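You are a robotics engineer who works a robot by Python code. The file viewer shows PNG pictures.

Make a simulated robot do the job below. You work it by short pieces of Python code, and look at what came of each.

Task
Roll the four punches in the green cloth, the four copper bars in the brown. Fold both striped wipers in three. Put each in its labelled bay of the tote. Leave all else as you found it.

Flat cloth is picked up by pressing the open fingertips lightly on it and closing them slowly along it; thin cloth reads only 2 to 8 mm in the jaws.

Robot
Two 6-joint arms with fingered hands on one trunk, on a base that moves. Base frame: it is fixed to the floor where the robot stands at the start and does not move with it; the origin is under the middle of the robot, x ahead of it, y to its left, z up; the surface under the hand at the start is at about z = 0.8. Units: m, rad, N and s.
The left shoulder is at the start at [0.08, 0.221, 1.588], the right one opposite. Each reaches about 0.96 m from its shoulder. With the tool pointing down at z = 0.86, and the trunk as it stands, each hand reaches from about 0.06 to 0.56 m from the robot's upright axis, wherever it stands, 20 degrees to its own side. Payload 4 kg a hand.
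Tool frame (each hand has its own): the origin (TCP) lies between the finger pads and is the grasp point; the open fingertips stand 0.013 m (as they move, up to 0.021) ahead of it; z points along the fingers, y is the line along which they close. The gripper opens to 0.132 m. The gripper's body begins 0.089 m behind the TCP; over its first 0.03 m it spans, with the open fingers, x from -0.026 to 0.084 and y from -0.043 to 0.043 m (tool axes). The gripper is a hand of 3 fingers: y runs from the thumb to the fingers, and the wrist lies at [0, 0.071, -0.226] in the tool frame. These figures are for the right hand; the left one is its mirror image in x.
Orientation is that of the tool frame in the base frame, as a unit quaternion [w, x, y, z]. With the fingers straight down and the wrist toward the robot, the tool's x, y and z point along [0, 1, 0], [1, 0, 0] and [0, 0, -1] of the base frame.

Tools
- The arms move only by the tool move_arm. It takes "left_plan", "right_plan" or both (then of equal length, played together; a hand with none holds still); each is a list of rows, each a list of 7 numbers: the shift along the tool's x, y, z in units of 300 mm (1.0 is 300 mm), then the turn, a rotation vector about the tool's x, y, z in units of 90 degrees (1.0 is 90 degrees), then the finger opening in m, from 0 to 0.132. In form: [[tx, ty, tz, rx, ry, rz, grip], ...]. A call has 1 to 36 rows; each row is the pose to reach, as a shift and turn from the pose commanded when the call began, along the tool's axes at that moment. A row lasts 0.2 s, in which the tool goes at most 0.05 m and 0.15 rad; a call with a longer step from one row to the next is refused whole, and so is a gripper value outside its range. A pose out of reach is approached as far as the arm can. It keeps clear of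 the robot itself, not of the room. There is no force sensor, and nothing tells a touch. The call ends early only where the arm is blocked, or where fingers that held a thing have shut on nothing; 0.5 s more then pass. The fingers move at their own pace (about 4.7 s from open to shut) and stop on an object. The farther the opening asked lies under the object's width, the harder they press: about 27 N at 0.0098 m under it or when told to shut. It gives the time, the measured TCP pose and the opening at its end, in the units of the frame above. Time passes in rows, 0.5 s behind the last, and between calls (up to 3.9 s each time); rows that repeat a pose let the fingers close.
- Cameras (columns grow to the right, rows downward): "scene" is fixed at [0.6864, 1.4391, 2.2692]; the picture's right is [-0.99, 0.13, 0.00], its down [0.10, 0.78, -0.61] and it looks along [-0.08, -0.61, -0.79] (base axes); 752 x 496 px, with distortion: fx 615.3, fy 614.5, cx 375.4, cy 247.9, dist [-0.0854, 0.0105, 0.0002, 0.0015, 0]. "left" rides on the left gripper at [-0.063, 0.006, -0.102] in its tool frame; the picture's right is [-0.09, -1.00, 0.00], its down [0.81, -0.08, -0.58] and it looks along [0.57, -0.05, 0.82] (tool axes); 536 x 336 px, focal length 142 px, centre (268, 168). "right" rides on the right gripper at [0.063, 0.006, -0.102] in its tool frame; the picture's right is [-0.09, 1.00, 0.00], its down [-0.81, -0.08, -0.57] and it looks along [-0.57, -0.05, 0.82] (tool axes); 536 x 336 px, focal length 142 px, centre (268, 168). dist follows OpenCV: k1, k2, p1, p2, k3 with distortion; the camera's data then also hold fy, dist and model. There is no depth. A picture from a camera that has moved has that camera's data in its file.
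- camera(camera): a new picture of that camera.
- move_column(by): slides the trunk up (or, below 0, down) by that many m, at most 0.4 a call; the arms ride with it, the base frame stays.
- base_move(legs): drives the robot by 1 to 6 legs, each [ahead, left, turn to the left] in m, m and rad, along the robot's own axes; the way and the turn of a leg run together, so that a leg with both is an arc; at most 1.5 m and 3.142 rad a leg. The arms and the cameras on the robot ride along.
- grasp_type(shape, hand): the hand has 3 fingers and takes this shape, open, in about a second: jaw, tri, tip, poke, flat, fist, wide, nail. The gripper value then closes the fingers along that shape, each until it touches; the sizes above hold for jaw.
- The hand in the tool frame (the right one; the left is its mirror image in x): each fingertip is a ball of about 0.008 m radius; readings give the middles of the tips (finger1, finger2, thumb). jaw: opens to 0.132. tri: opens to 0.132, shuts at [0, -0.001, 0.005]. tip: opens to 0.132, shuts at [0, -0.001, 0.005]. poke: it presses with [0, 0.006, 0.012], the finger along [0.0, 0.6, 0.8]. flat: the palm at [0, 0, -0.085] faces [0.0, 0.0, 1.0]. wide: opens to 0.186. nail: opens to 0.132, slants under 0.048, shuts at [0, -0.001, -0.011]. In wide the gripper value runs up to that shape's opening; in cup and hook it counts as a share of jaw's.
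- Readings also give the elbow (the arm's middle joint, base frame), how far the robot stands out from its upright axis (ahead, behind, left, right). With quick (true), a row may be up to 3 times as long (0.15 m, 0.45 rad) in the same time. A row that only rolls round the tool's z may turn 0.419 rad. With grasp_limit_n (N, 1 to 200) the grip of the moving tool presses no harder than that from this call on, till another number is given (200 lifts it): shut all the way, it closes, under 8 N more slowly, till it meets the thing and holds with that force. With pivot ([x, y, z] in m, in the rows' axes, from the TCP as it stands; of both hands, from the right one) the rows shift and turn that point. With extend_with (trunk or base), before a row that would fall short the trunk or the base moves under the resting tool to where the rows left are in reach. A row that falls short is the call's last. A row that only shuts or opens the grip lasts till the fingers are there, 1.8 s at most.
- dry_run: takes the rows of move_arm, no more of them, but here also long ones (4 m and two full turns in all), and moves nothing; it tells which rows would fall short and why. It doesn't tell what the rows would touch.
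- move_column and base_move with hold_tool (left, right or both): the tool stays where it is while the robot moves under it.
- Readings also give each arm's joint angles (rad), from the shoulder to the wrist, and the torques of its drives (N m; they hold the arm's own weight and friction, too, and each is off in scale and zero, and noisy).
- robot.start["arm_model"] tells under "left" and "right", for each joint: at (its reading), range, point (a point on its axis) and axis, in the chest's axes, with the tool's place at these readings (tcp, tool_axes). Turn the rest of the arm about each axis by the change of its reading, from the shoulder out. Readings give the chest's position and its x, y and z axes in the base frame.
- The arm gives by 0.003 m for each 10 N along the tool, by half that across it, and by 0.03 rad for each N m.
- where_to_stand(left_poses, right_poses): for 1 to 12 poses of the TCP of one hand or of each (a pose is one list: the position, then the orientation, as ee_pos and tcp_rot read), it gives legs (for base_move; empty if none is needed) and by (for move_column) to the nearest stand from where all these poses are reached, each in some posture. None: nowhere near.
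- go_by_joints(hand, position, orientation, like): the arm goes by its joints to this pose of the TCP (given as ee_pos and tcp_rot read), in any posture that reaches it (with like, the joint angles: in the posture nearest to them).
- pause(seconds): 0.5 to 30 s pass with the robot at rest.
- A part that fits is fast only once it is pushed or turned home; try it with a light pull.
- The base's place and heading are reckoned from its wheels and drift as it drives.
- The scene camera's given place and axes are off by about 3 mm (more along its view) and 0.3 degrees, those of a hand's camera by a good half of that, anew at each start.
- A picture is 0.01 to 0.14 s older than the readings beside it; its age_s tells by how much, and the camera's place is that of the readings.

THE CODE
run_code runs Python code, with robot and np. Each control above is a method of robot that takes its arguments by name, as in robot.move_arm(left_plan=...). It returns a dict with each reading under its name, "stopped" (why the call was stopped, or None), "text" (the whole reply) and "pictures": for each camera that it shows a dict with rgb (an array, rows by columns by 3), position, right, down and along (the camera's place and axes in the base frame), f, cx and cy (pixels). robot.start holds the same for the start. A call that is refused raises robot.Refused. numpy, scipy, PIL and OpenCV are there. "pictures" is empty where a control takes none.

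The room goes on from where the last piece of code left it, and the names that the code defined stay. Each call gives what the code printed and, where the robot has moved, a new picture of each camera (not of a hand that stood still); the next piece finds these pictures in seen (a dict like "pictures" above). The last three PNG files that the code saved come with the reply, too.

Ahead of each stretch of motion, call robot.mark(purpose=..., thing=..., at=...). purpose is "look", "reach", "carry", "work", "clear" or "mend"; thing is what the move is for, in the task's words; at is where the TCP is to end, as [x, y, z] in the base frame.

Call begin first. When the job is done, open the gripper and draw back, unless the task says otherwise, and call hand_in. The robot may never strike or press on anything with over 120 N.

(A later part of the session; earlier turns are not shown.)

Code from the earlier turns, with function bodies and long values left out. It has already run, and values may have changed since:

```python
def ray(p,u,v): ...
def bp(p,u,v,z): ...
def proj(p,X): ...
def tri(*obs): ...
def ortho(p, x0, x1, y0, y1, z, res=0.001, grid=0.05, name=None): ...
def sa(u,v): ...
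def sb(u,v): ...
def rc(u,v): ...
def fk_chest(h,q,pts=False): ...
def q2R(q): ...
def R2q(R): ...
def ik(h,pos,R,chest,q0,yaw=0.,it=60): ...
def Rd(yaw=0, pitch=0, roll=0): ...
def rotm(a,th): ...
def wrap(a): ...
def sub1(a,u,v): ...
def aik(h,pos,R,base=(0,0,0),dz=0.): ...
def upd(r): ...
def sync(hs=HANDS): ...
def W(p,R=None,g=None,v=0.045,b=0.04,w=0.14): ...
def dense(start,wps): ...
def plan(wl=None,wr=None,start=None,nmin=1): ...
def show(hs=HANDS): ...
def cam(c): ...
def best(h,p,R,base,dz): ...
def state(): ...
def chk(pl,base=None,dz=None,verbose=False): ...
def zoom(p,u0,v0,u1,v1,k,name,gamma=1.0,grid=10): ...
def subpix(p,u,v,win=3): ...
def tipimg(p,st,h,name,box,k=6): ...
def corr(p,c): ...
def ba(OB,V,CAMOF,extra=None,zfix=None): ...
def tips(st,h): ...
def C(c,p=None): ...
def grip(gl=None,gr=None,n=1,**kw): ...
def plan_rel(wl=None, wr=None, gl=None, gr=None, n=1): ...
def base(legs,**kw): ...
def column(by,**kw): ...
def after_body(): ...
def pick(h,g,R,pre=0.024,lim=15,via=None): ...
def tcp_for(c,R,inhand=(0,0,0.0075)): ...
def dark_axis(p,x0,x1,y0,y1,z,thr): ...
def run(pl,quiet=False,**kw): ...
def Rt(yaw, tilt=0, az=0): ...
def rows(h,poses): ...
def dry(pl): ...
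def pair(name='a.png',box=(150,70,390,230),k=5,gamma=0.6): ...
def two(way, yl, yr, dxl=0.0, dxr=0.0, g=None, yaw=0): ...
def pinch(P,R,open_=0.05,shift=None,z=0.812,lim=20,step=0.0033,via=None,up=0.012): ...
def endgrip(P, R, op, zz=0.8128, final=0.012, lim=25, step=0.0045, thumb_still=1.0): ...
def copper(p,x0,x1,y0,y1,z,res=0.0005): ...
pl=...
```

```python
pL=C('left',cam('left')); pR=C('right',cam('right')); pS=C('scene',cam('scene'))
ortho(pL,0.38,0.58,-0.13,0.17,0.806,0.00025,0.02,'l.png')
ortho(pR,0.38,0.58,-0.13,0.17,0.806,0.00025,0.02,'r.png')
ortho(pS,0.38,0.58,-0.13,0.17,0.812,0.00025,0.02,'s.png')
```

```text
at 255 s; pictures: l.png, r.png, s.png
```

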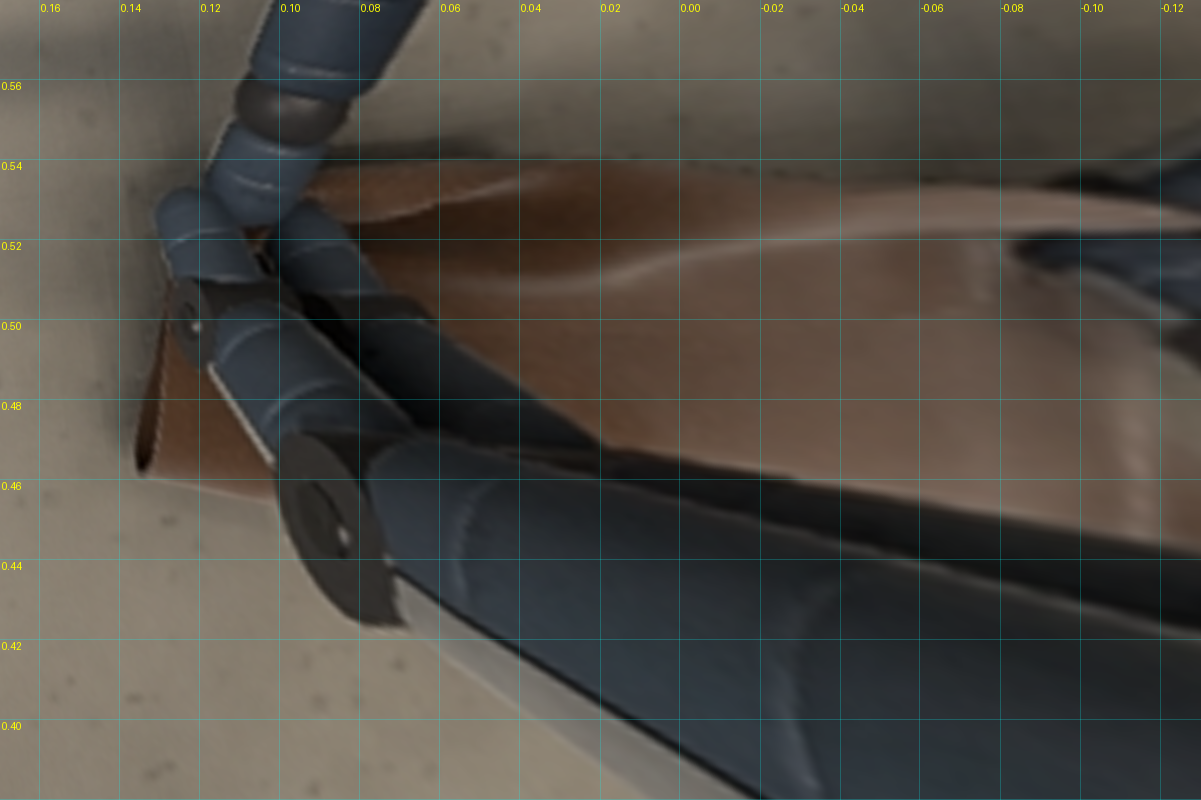

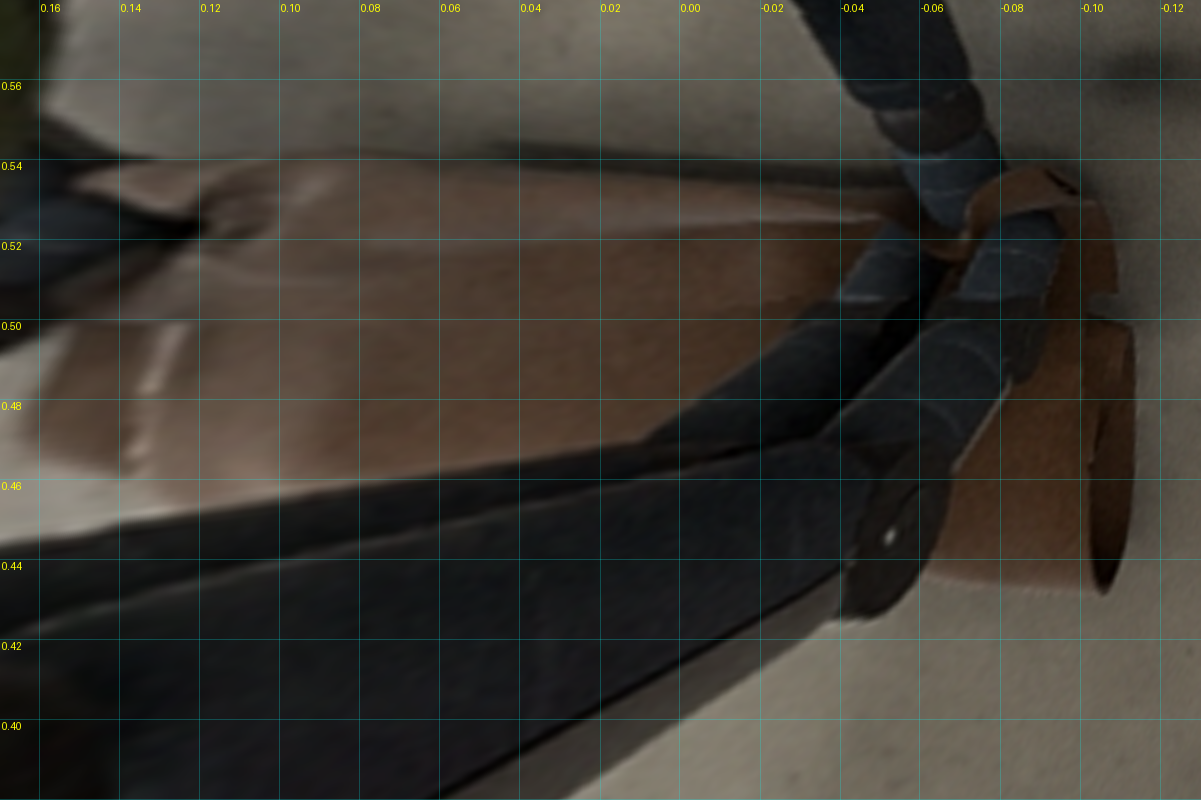

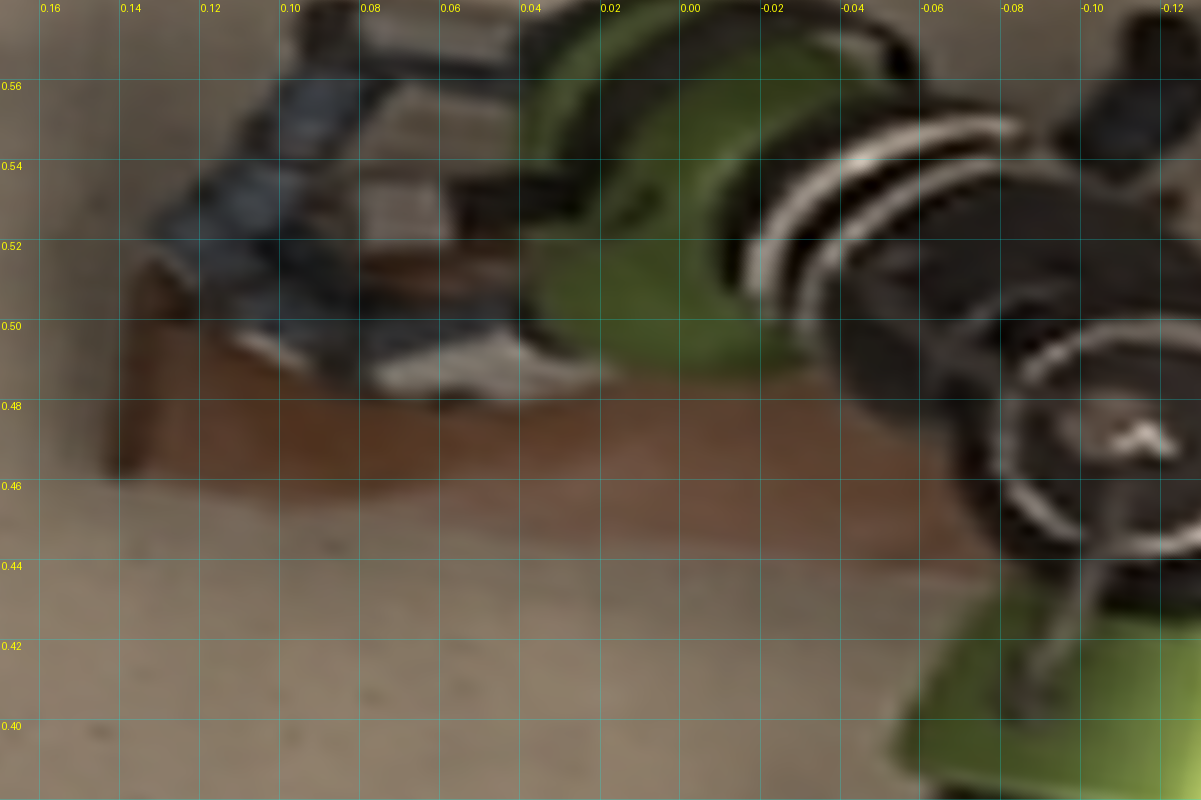

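```python
robot.mark(purpose='work',thing='roll bars in brown cloth: long flap',at=[0.543,-0.083,0.82])
pl=plan([W([0.533,0.120,0.8205],Rt(-180,-8),0,v=0.008)],[W([0.543,-0.083,0.8205],Rt(180,-8),0,v=0.008)])
run(pl,quiet=True)
robot.mark(purpose='reach',thing='ends of the brown roll',at=[0.475,0.115,0.868])
wl=[W([0.534,0.120,0.85],Rt(-180,-5),0.024,v=0.02,b=0.02),W([0.475,0.116,0.868],Rt(-180,2),0.058)]
wr=[W([0.544,-0.083,0.85],Rt(180,-5),0.024,v=0.02,b=0.02),W([0.468,-0.088,0.868],Rt(180,2),0.058)]
pl=plan_rel(wl,wr,gl=0.02,gr=0.02); chk(pl)
run(pl)
pL=C('left',cam('left')); pR=C('right',cam('right')); pS=C('scene',cam('scene'))
ortho(pL,0.39,0.59,-0.13,0.17,0.808,0.00025,0.02,'l.png')
ortho(pR,0.39,0.59,-0.13,0.17,0.808,0.00025,0.02,'r.png')
pair('a.png',box=(150,80,390,270),k=4)
```

```text
left N 8 min margin 0.23 at 0 max joint step 0.06 end q [-0.47 -0.3   0.    2.02 -0.35 -1.07 -2.61]
right N 8 min margin 0.24 at 0 max joint step 0.07 end q [-0.47 -0.33  0.    2.04 -0.35 -1.06 -2.61]
rows 8
left pos [0.4753, 0.1148, 0.8681] err mm [ 0.3 -1.2  0.1] rot err [ 0.   0.1 -0. ] grip 0.0576 q [-0.457, -0.311, 0.0, 2.028, -0.346, -1.063, -2.618] tips [[-0.0121, 0.0369, 0.0051], [0.0125, 0.0364, 0.0053], [0.001, -0.0378, 0.0041]] tq [0.75, 2.39, -0.6, 6.13, -0.26, 0.4, 0.06]
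right pos [0.4683, -0.0884, 0.8678] err mm [ 0.3 -0.4 -0.2] rot err [-0.2  0.2  0.2] grip 0.057 q [-0.483, -0.319, 0.0, 2.035, -0.361, -1.075, -2.594] tips [[0.0119, 0.0358, 0.0047], [-0.0119, 0.0377, 0.0048], [0.0004, -0.0383, 0.0034]] tq [1.18, 4.02, -3.06, 6.73, -0.73, 0.25, -0.13]
t 258.5 base [0.0755, 0.0145, -0.0] chest [0.0787, 0.011, 1.4475] stopped None
at 258 s; pictures: scene, right, left, l.png, r.png, a.png
```

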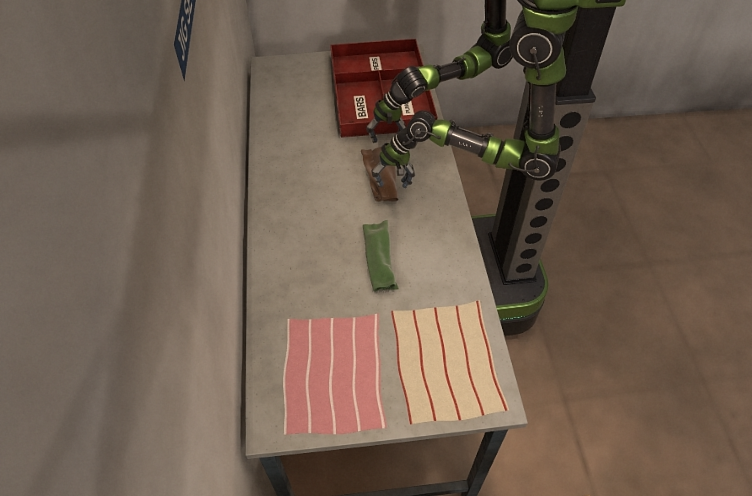

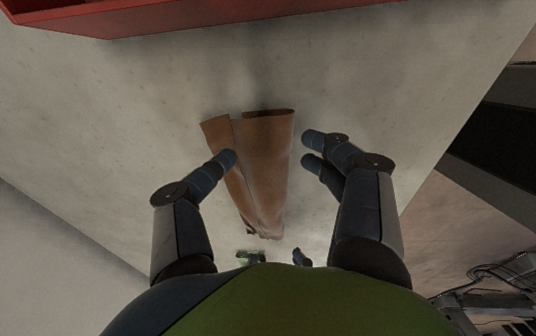

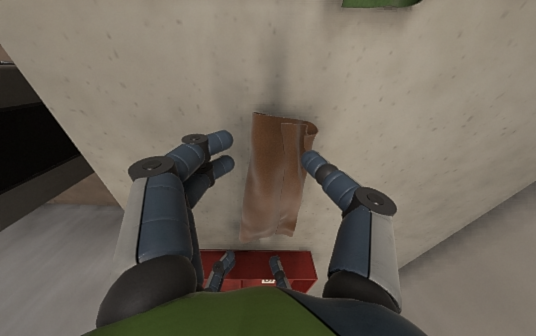

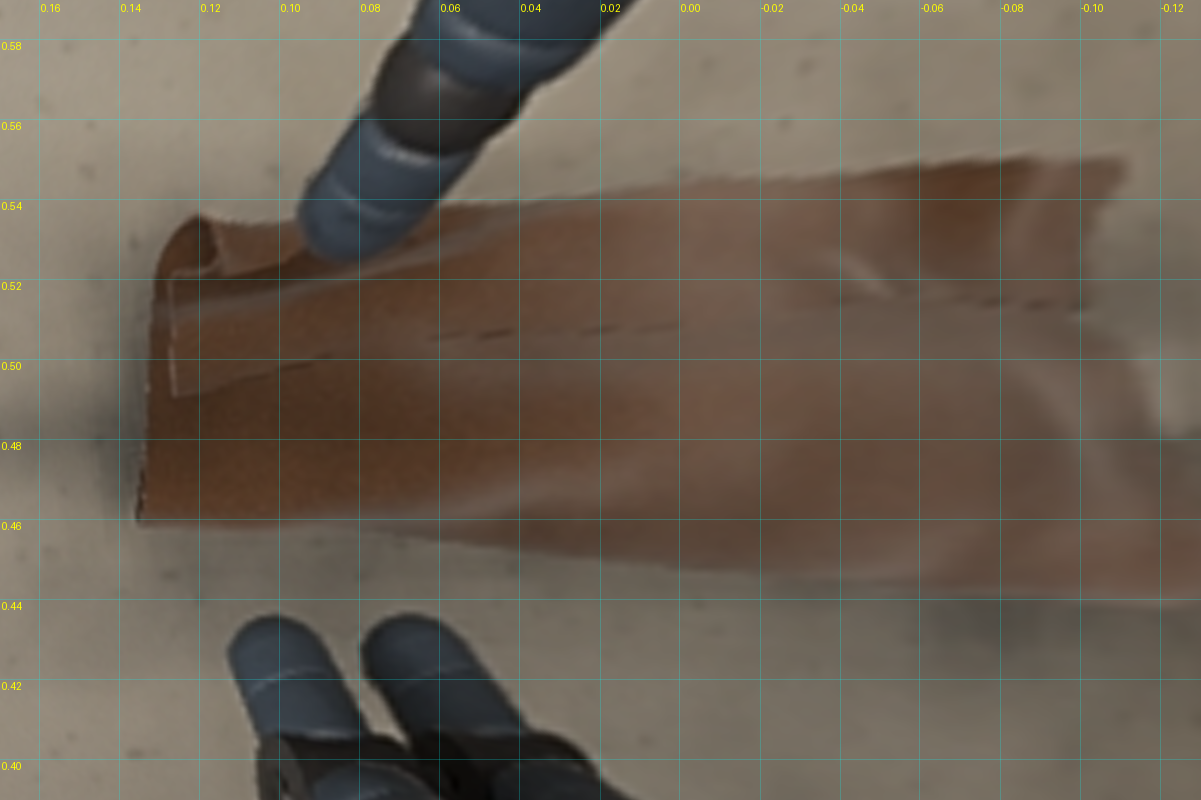

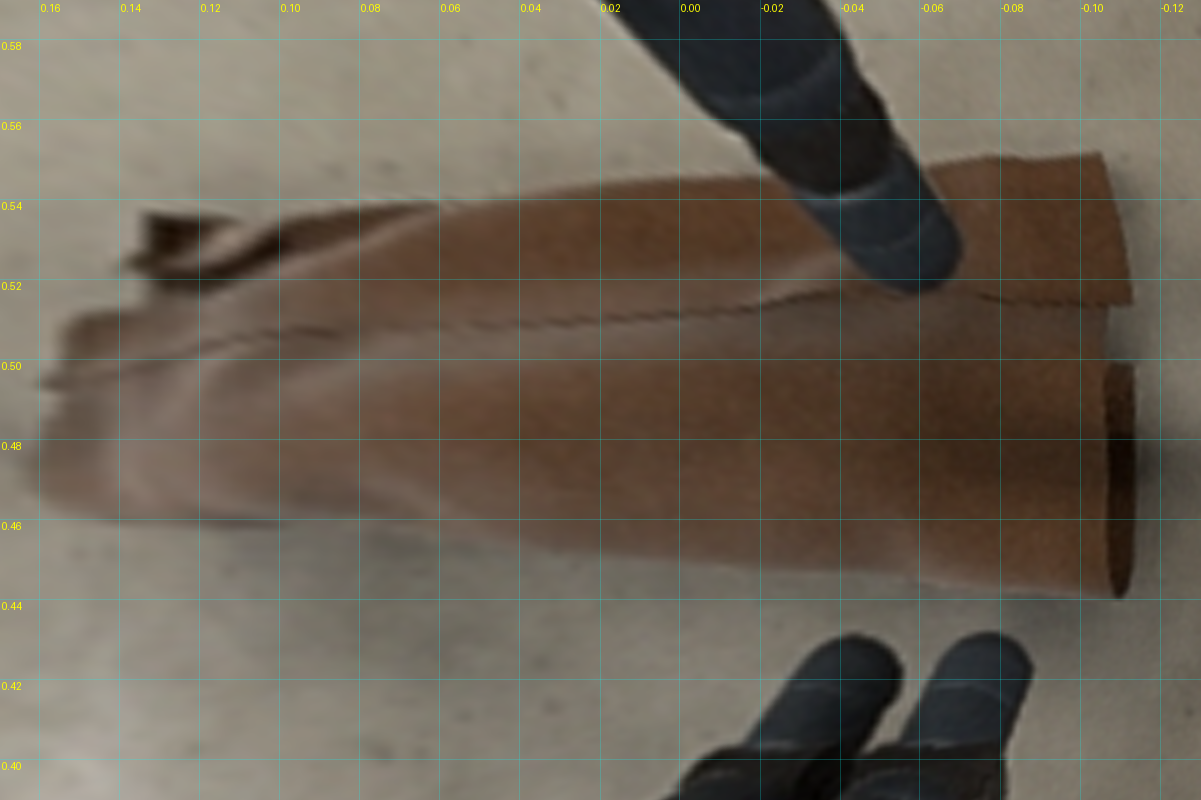

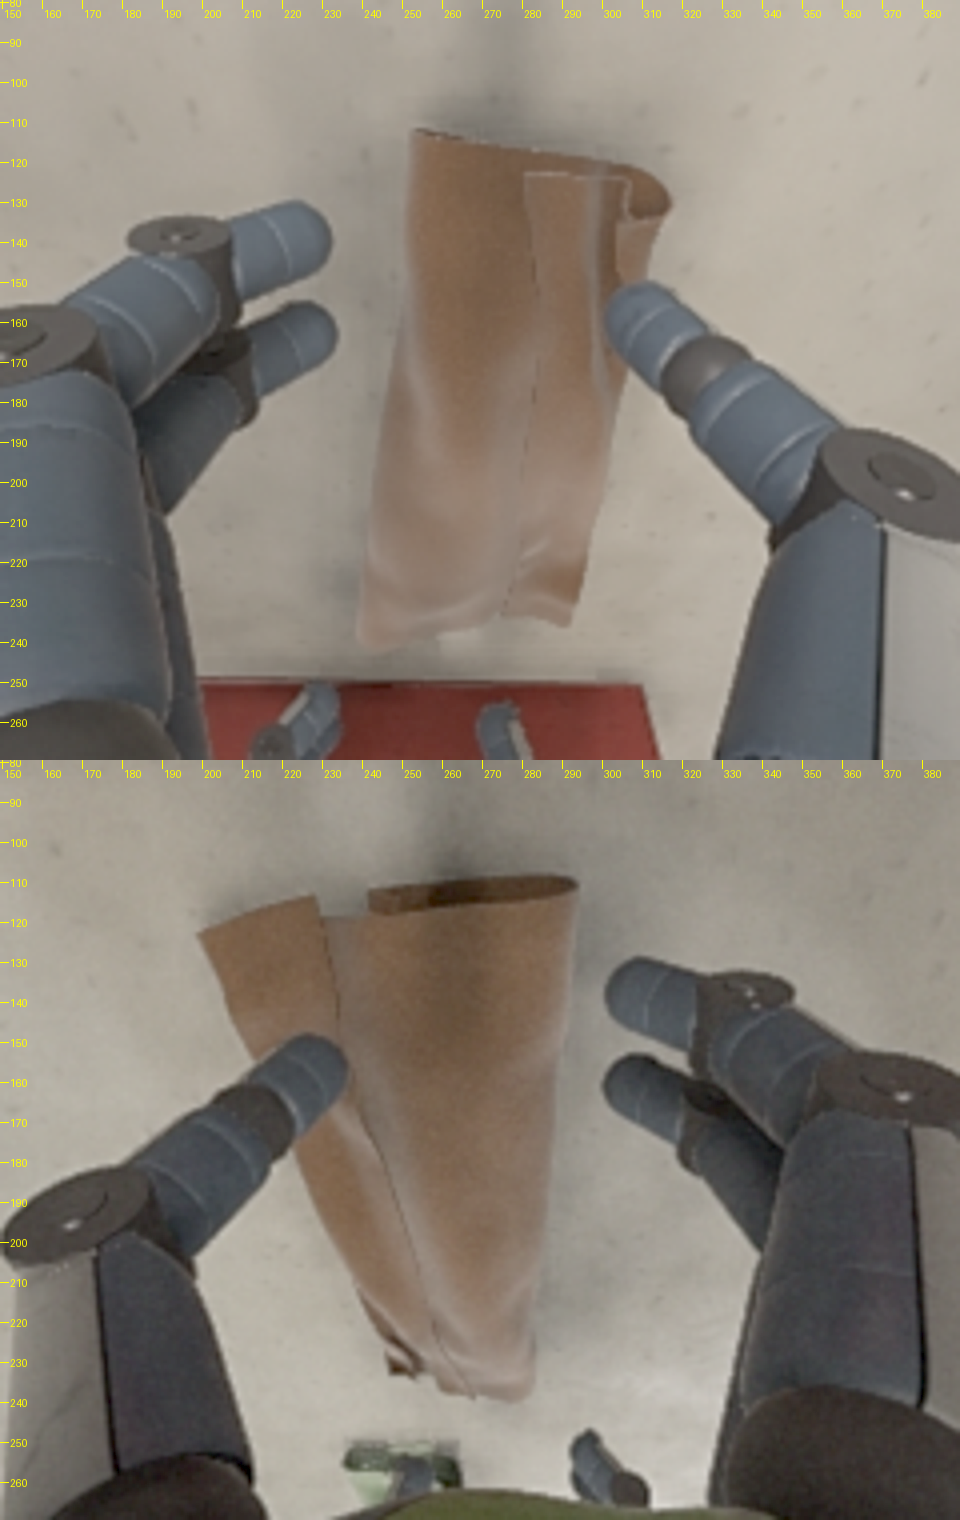

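```python
robot.mark(purpose='reach',thing='ends of the brown roll',at=[0.485,0.113,0.813])
r=endgrip({'left':(0.496,0.1135),'right':(0.498,-0.0895)},{'left':Rt(-180,2),'right':Rt(180,2)},{'left':0.040,'right':0.055},lim=30,thumb_still=0.85,step=0.004)
pair('a.png',box=(150,80,390,270),k=4)
```

```text
rows 19
left pos [0.478, 0.1119, 0.814] err mm [-1.1 -1.6  1.2] rot err [-0.2 -0.1 -0. ] grip 0.0081 q [-0.461, -0.291, 0.0, 1.855, -0.382, -0.92, -2.55] tips [[-0.0116, 0.0073, 0.0031], [0.0123, 0.0086, 0.0039], [0.0005, -0.0048, 0.0009]] tq [0.8, 2.89, -0.53, 5.22, -0.55, 0.29, 0.0]
right pos [0.4793, -0.0894, 0.8138] err mm [-0.8  0.1  1. ] rot err [-0.1  0.1  0.2] grip 0.0111 q [-0.459, -0.288, 0.0, 1.852, -0.38, -0.923, -2.553] tips [[0.0121, 0.0075, 0.0027], [-0.0127, 0.0093, 0.0037], [0.0003, -0.0068, 0.0001]] tq [1.87, 3.68, -3.06, 6.46, -0.89, 0.34, -0.19]
t 263.3 base [0.0755, 0.0145, -0.0] chest [0.0775, 0.0109, 1.4475] stopped None
at 263 s; pictures: scene, right, left, a.png
```

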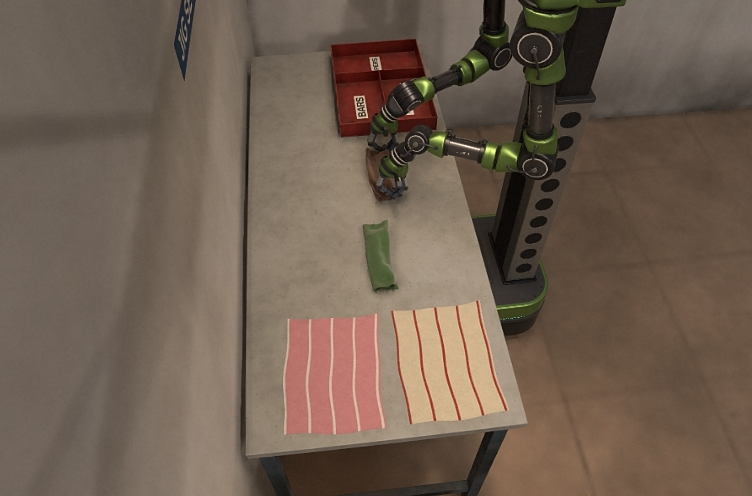

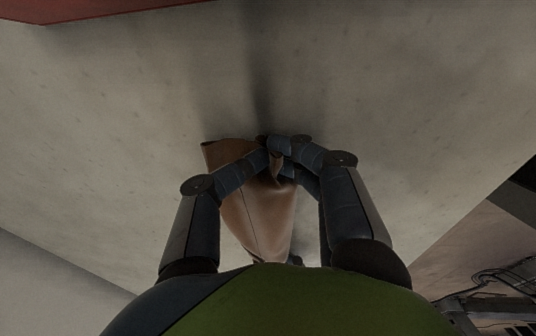

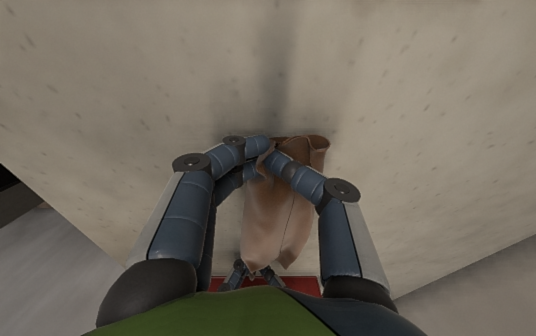

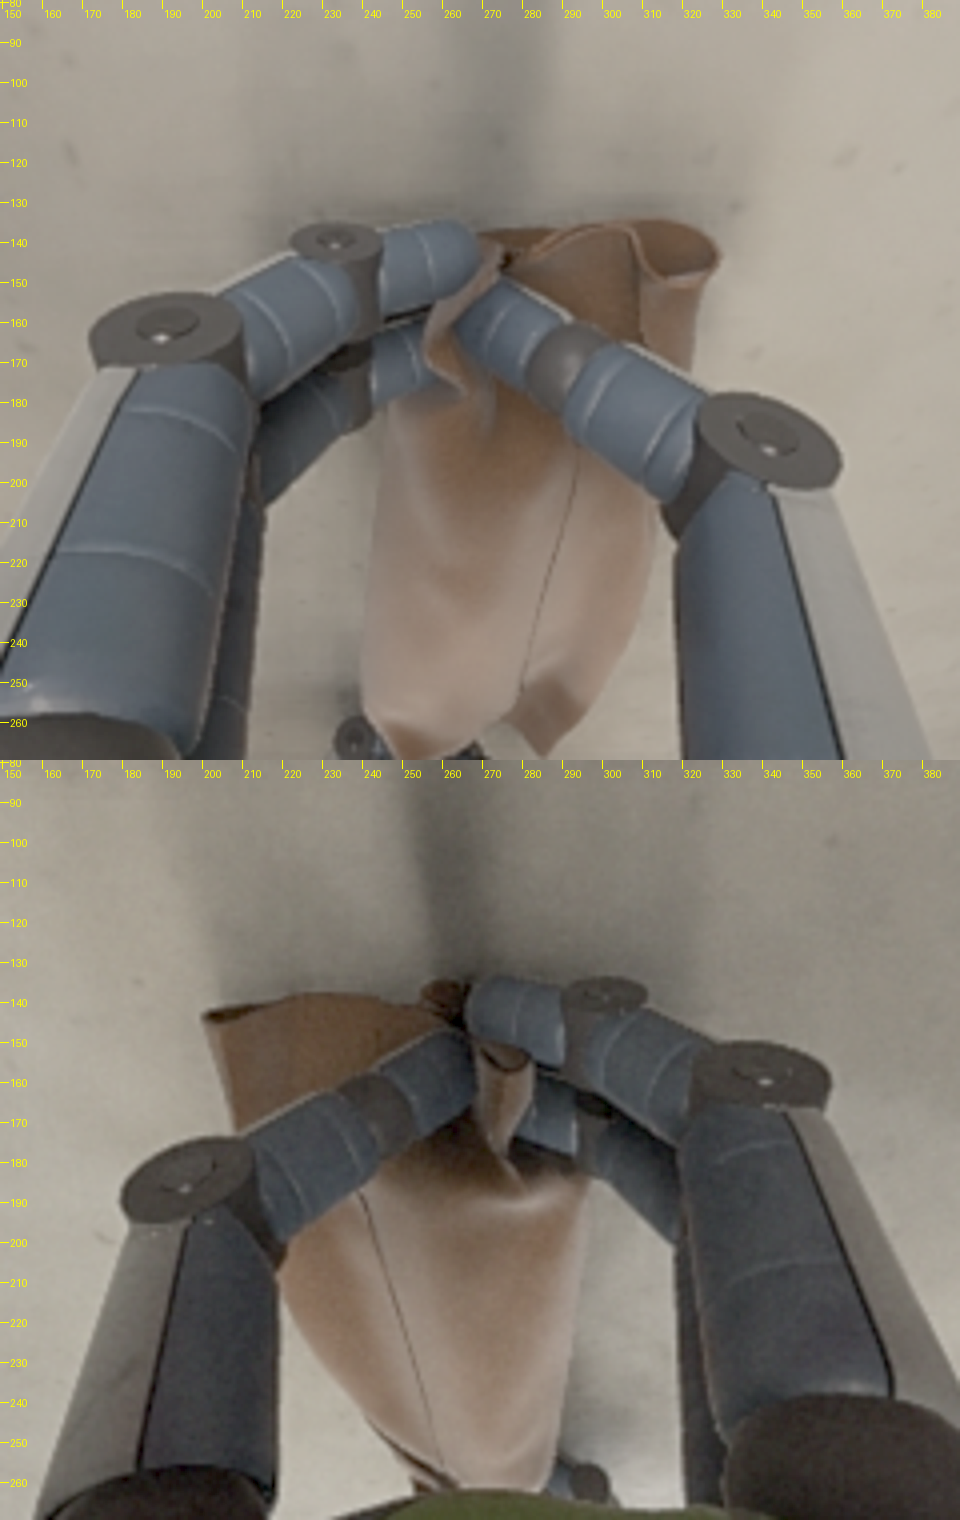

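```python
robot.mark(purpose='work',thing='roll bars in brown cloth: lay the tail under',at=[0.482,0.107,0.85])
pl=plan([W([0.480,0.1075,0.832],None,0,v=0.008,b=0.008),W([0.481,0.107,0.85],None,0,v=0.008)],[W([0.480,-0.0835,0.832],None,0,v=0.008,b=0.008),W([0.481,-0.083,0.85],None,0,v=0.008)])
run(pl)
pair('a.png',box=(150,80,390,270),k=4)
zoom(cam('scene'),335,125,475,225,9,'s.png',0.7)
```

```text
rows 5
left pos [0.4807, 0.1059, 0.8494] err mm [-0.3 -1.1 -0.6] rot err [ 0.   0.1 -0. ] grip 0.0078 q [-0.478, -0.286, 0.0, 1.957, -0.368, -1.025, -2.578] tips [[-0.0116, 0.0073, 0.0031], [0.0117, 0.008, 0.003], [0.0005, -0.0048, 0.0009]] tq [0.7, 3.8, -0.66, 8.05, -0.54, 0.34, -0.01]
right pos [0.481, -0.0829, 0.8492] err mm [ 0.   0.1 -0.8] rot err [-0.2  0.2 -0. ] grip 0.0084 q [-0.48, -0.284, 0.0, 1.953, -0.37, -1.03, -2.576] tips [[0.0119, 0.0062, 0.003], [-0.0115, 0.0092, 0.0031], [-0.0005, -0.0047, 0.0001]] tq [1.53, 4.9, -3.05, 8.78, -1.12, 0.51, -0.16]
t 264.9 base [0.0755, 0.0145, -0.0] chest [0.0792, 0.011, 1.4474] stopped None
at 265 s; pictures: scene, right, left, a.png, s.png
```

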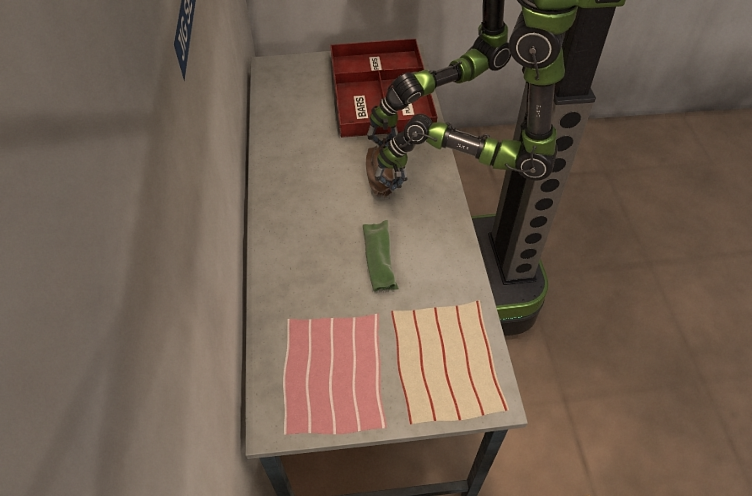

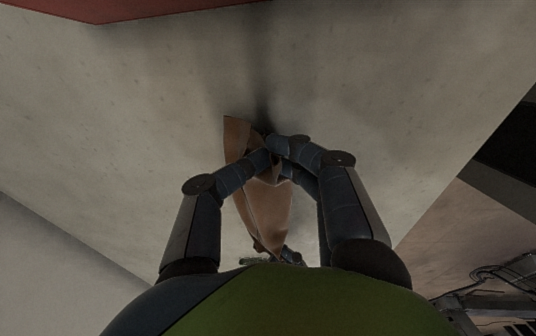

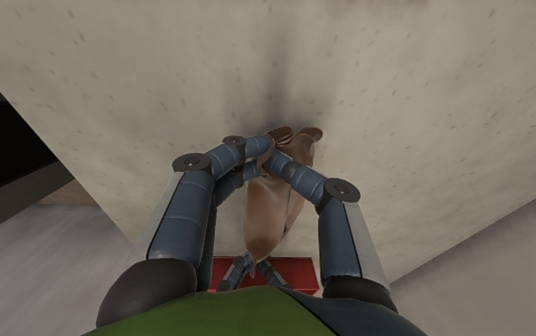

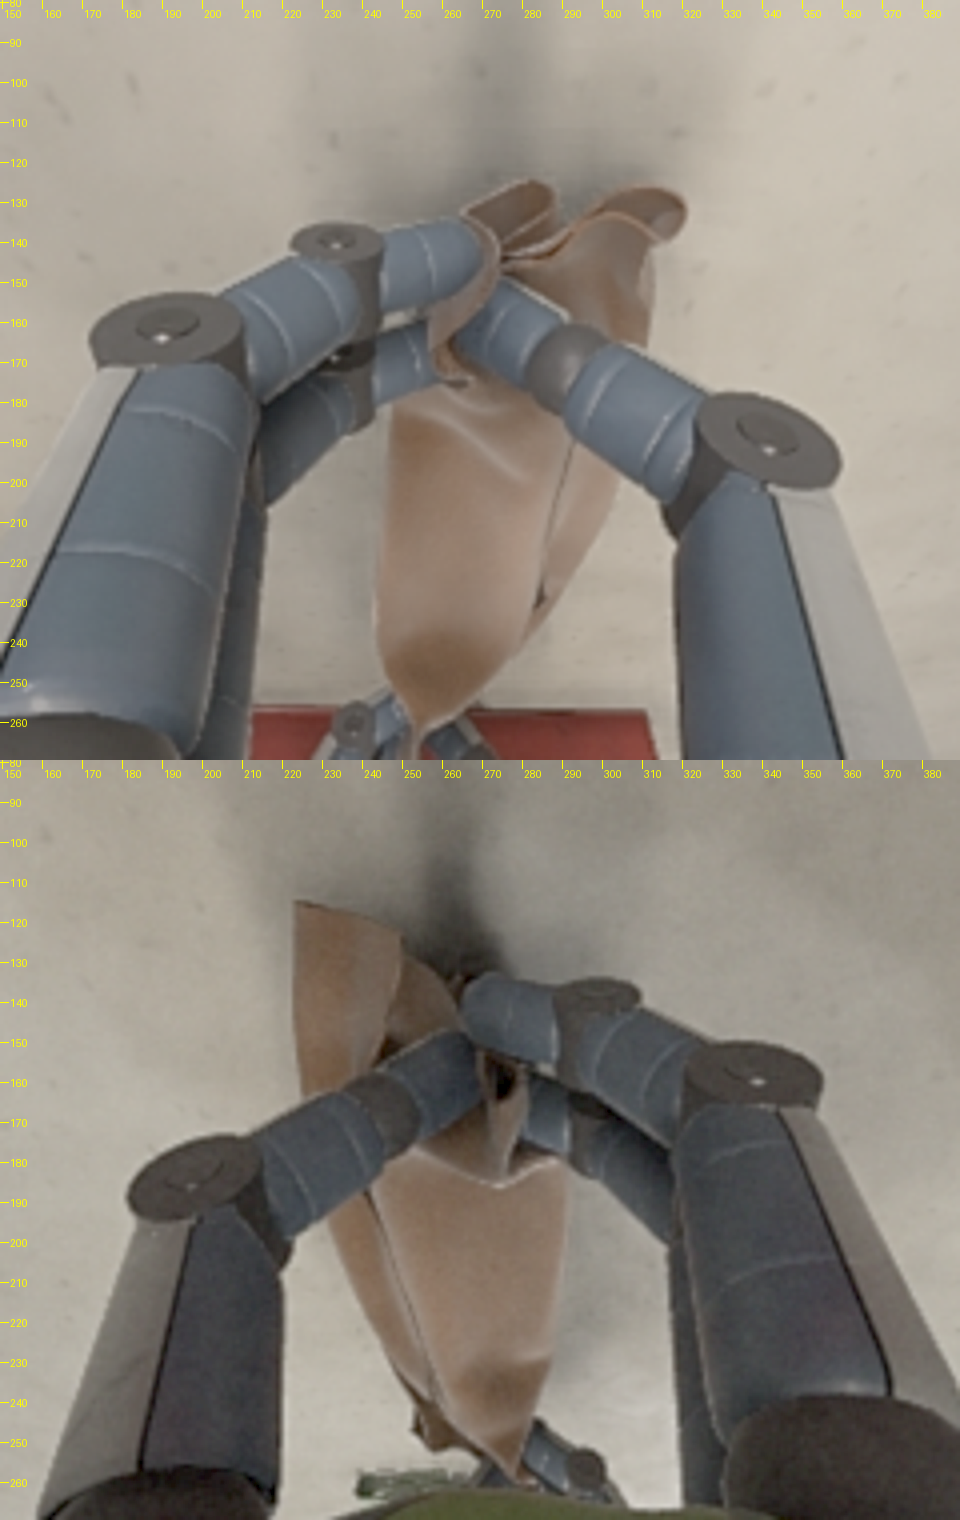

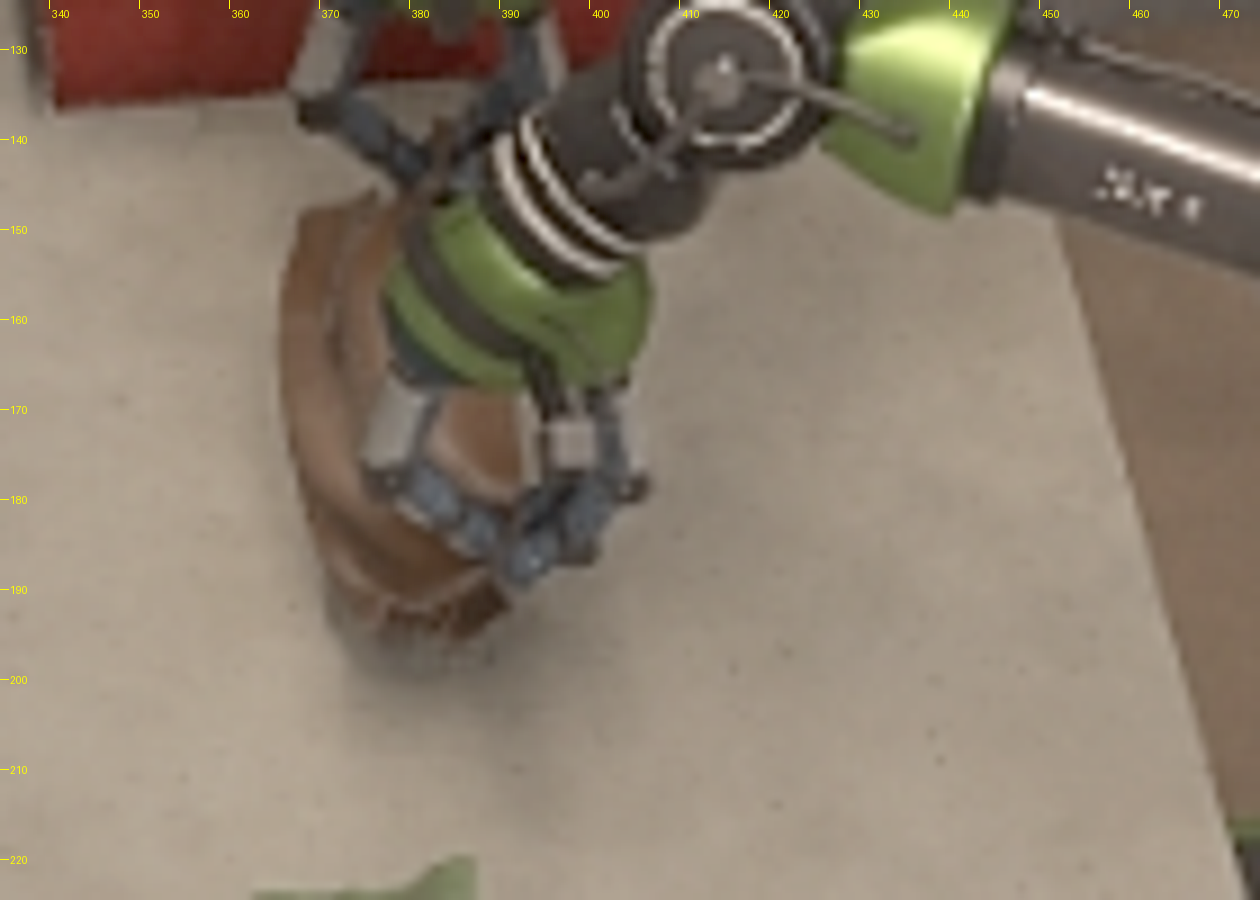

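```python
robot.mark(purpose='work',thing='roll bars in brown cloth: lay the tail under',at=[0.49,0.107,0.9])
pl=plan([W([0.49,0.107,0.90],Rt(-180,12),0,v=0.012)],[W([0.49,-0.083,0.90],Rt(180,12),0,v=0.012)])
run(pl)
pair('a.png',box=(150,80,390,270),k=4)
zoom(cam('scene'),335,115,475,215,9,'s.png',0.7)
```

```text
rows 5
left pos [0.4905, 0.1054, 0.8993] err mm [ 0.5 -1.6 -0.7] rot err [-0.2 -0.  -0. ] grip 0.0075 q [-0.529, -0.349, 0.0, 2.1, -0.501, -0.976, -2.498] tips [[-0.0116, 0.0073, 0.0031], [0.0124, 0.0081, 0.0035], [0.0005, -0.0048, 0.0009]] tq [0.18, 3.66, -0.92, 9.3, -1.02, 0.87, 0.06]
right pos [0.4905, -0.0828, 0.8999] err mm [ 0.5  0.2 -0.1] rot err [-0.3 -0.1  0.1] grip 0.0078 q [-0.532, -0.349, 0.0, 2.101, -0.506, -0.977, -2.498] tips [[0.0119, 0.0062, 0.003], [-0.0127, 0.0079, 0.0048], [-0.0005, -0.0047, 0.0001]] tq [1.41, 3.94, -3.07, 9.57, -1.45, 0.83, -0.19]
t 266.7 base [0.0755, 0.0145, -0.0] chest [0.0788, 0.011, 1.4474] stopped None
at 267 s; pictures: scene, right, left, a.png, s.png
```

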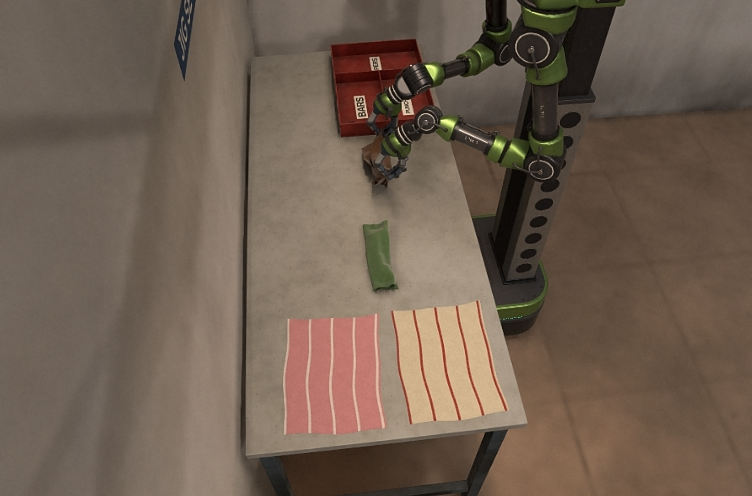

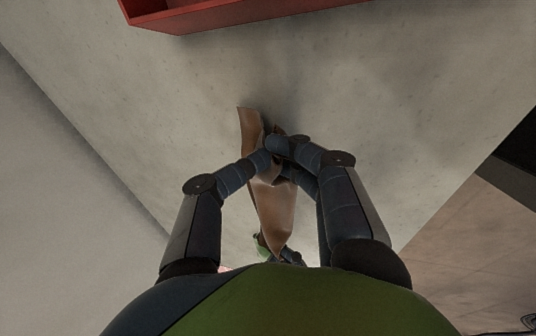

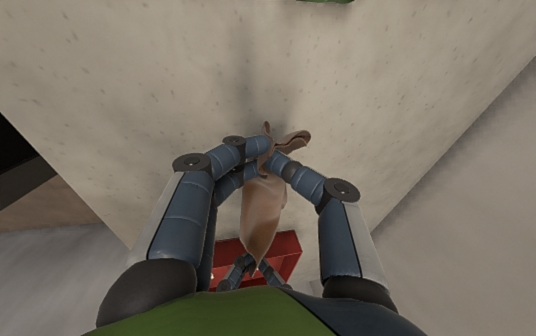

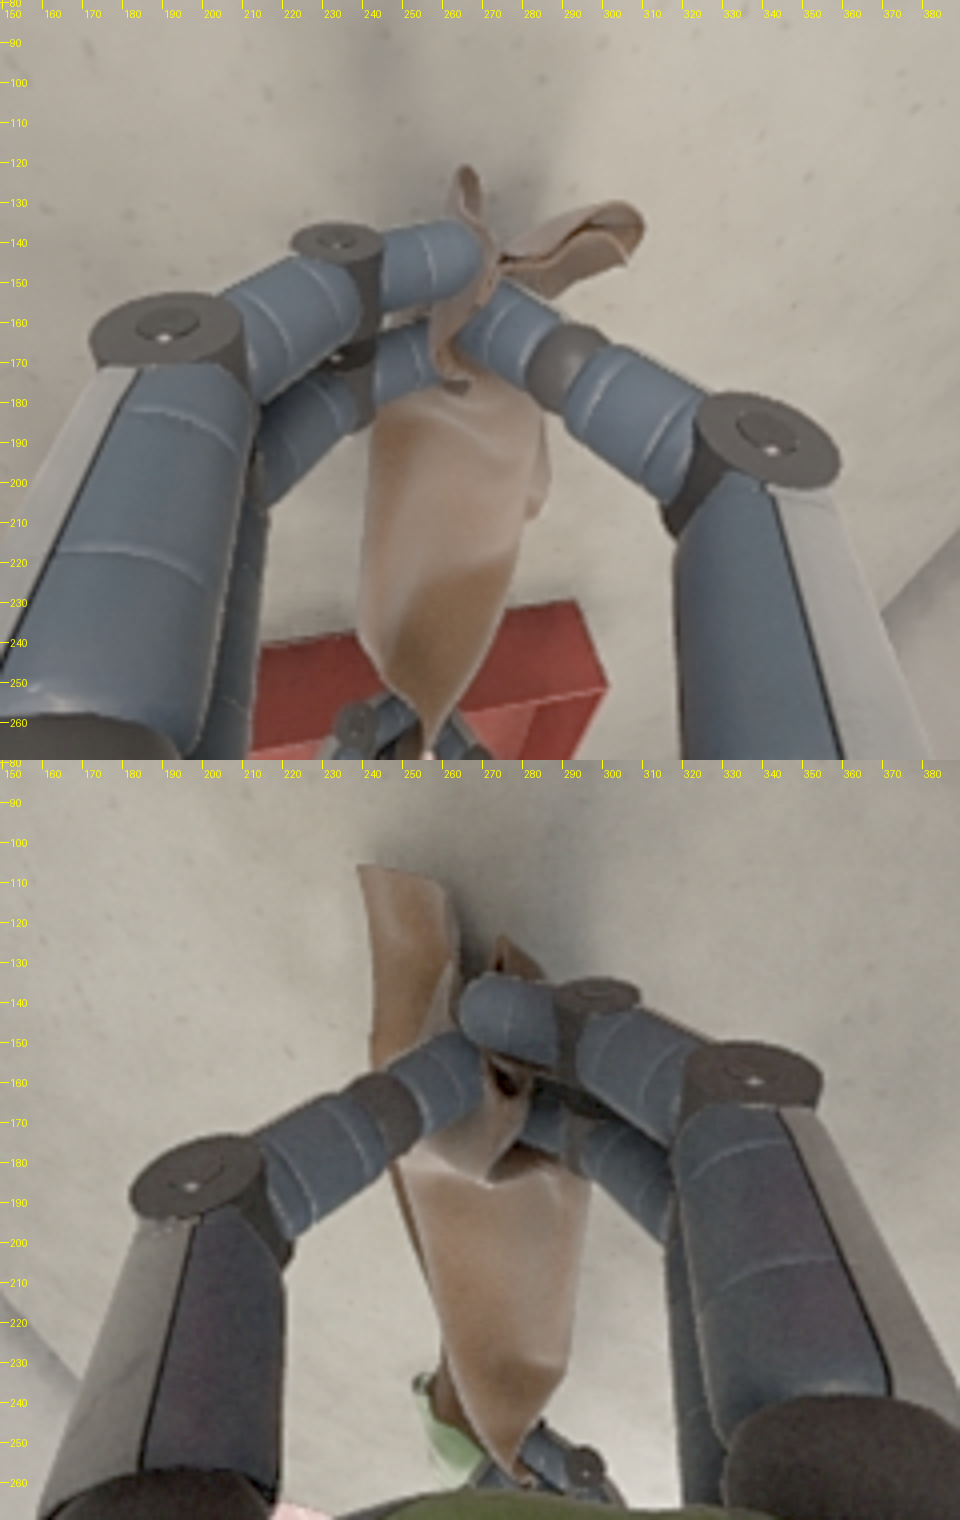

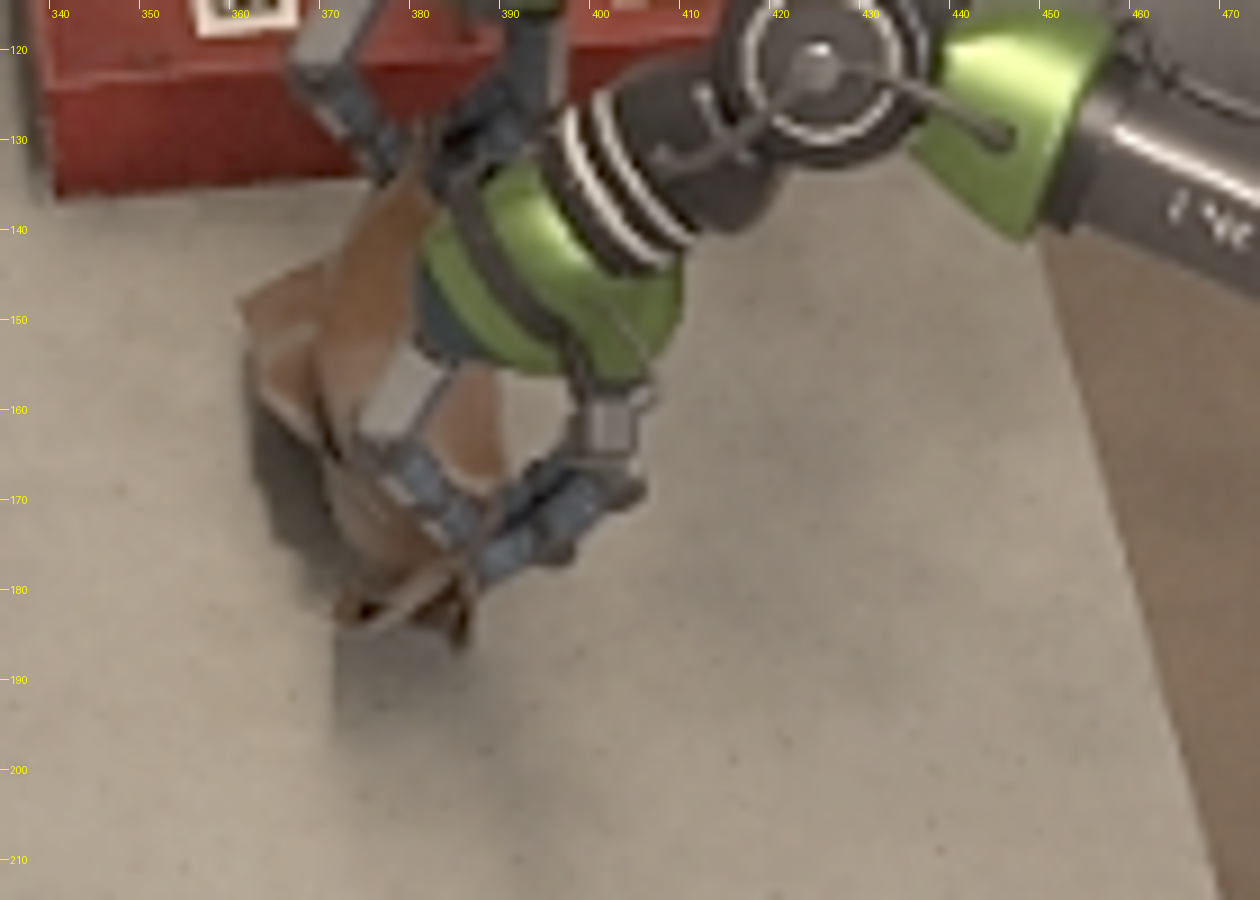

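```python
robot.mark(purpose='work',thing='roll bars in brown cloth: lay the tail under',at=[0.455,0.107,0.925])
pl=plan([W([0.455,0.107,0.925],Rt(-180,42),0,v=0.014,w=0.09)],[W([0.455,-0.083,0.925],Rt(180,42),0,v=0.014,w=0.09)])
chk(pl)
if dry(pl): run(pl)
pair('a.png',box=(150,80,390,270),k=4)
zoom(cam('scene'),335,115,475,215,9,'s.png',0.7)
```

```text
left N 7 min margin 0.44 at 2 max joint step 0.18 end q [-0.94 -0.59  0.    2.07 -1.46 -0.93 -1.56]
right N 7 min margin 0.43 at 2 max joint step 0.19 end q [-0.91 -0.61  0.    2.08 -1.47 -0.91 -1.55]
dry 7 ['every row is in reach']
rows 7
left pos [0.4553, 0.1052, 0.9245] err mm [ 0.3 -1.8 -0.5] rot err [0.  0.1 0. ] grip 0.0072 q [-0.934, -0.595, 0.0, 2.07, -1.47, -0.929, -1.553] tips [[-0.0116, 0.0073, 0.0031], [0.0124, 0.0089, 0.0039], [0.0006, -0.0044, 0.0001]] tq [0.39, -1.49, -0.69, 8.43, -1.91, -0.4, 0.08]
right pos [0.4551, -0.0831, 0.9247] err mm [ 0.1 -0.1 -0.3] rot err [ 0.  -0.2  0.1] grip 0.0072 q [-0.934, -0.599, 0.0, 2.07, -1.477, -0.927, -1.546] tips [[0.0119, 0.0062, 0.003], [-0.0127, 0.0079, 0.0048], [0.0001, -0.0034, 0.0004]] tq [1.88, -1.09, -2.89, 9.51, -2.19, -0.57, -0.29]
t 269.0 base [0.0755, 0.0145, -0.0] chest [0.0784, 0.011, 1.4474] stopped None
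at 269 s; pictures: scene, right, left, a.png, s.png
```

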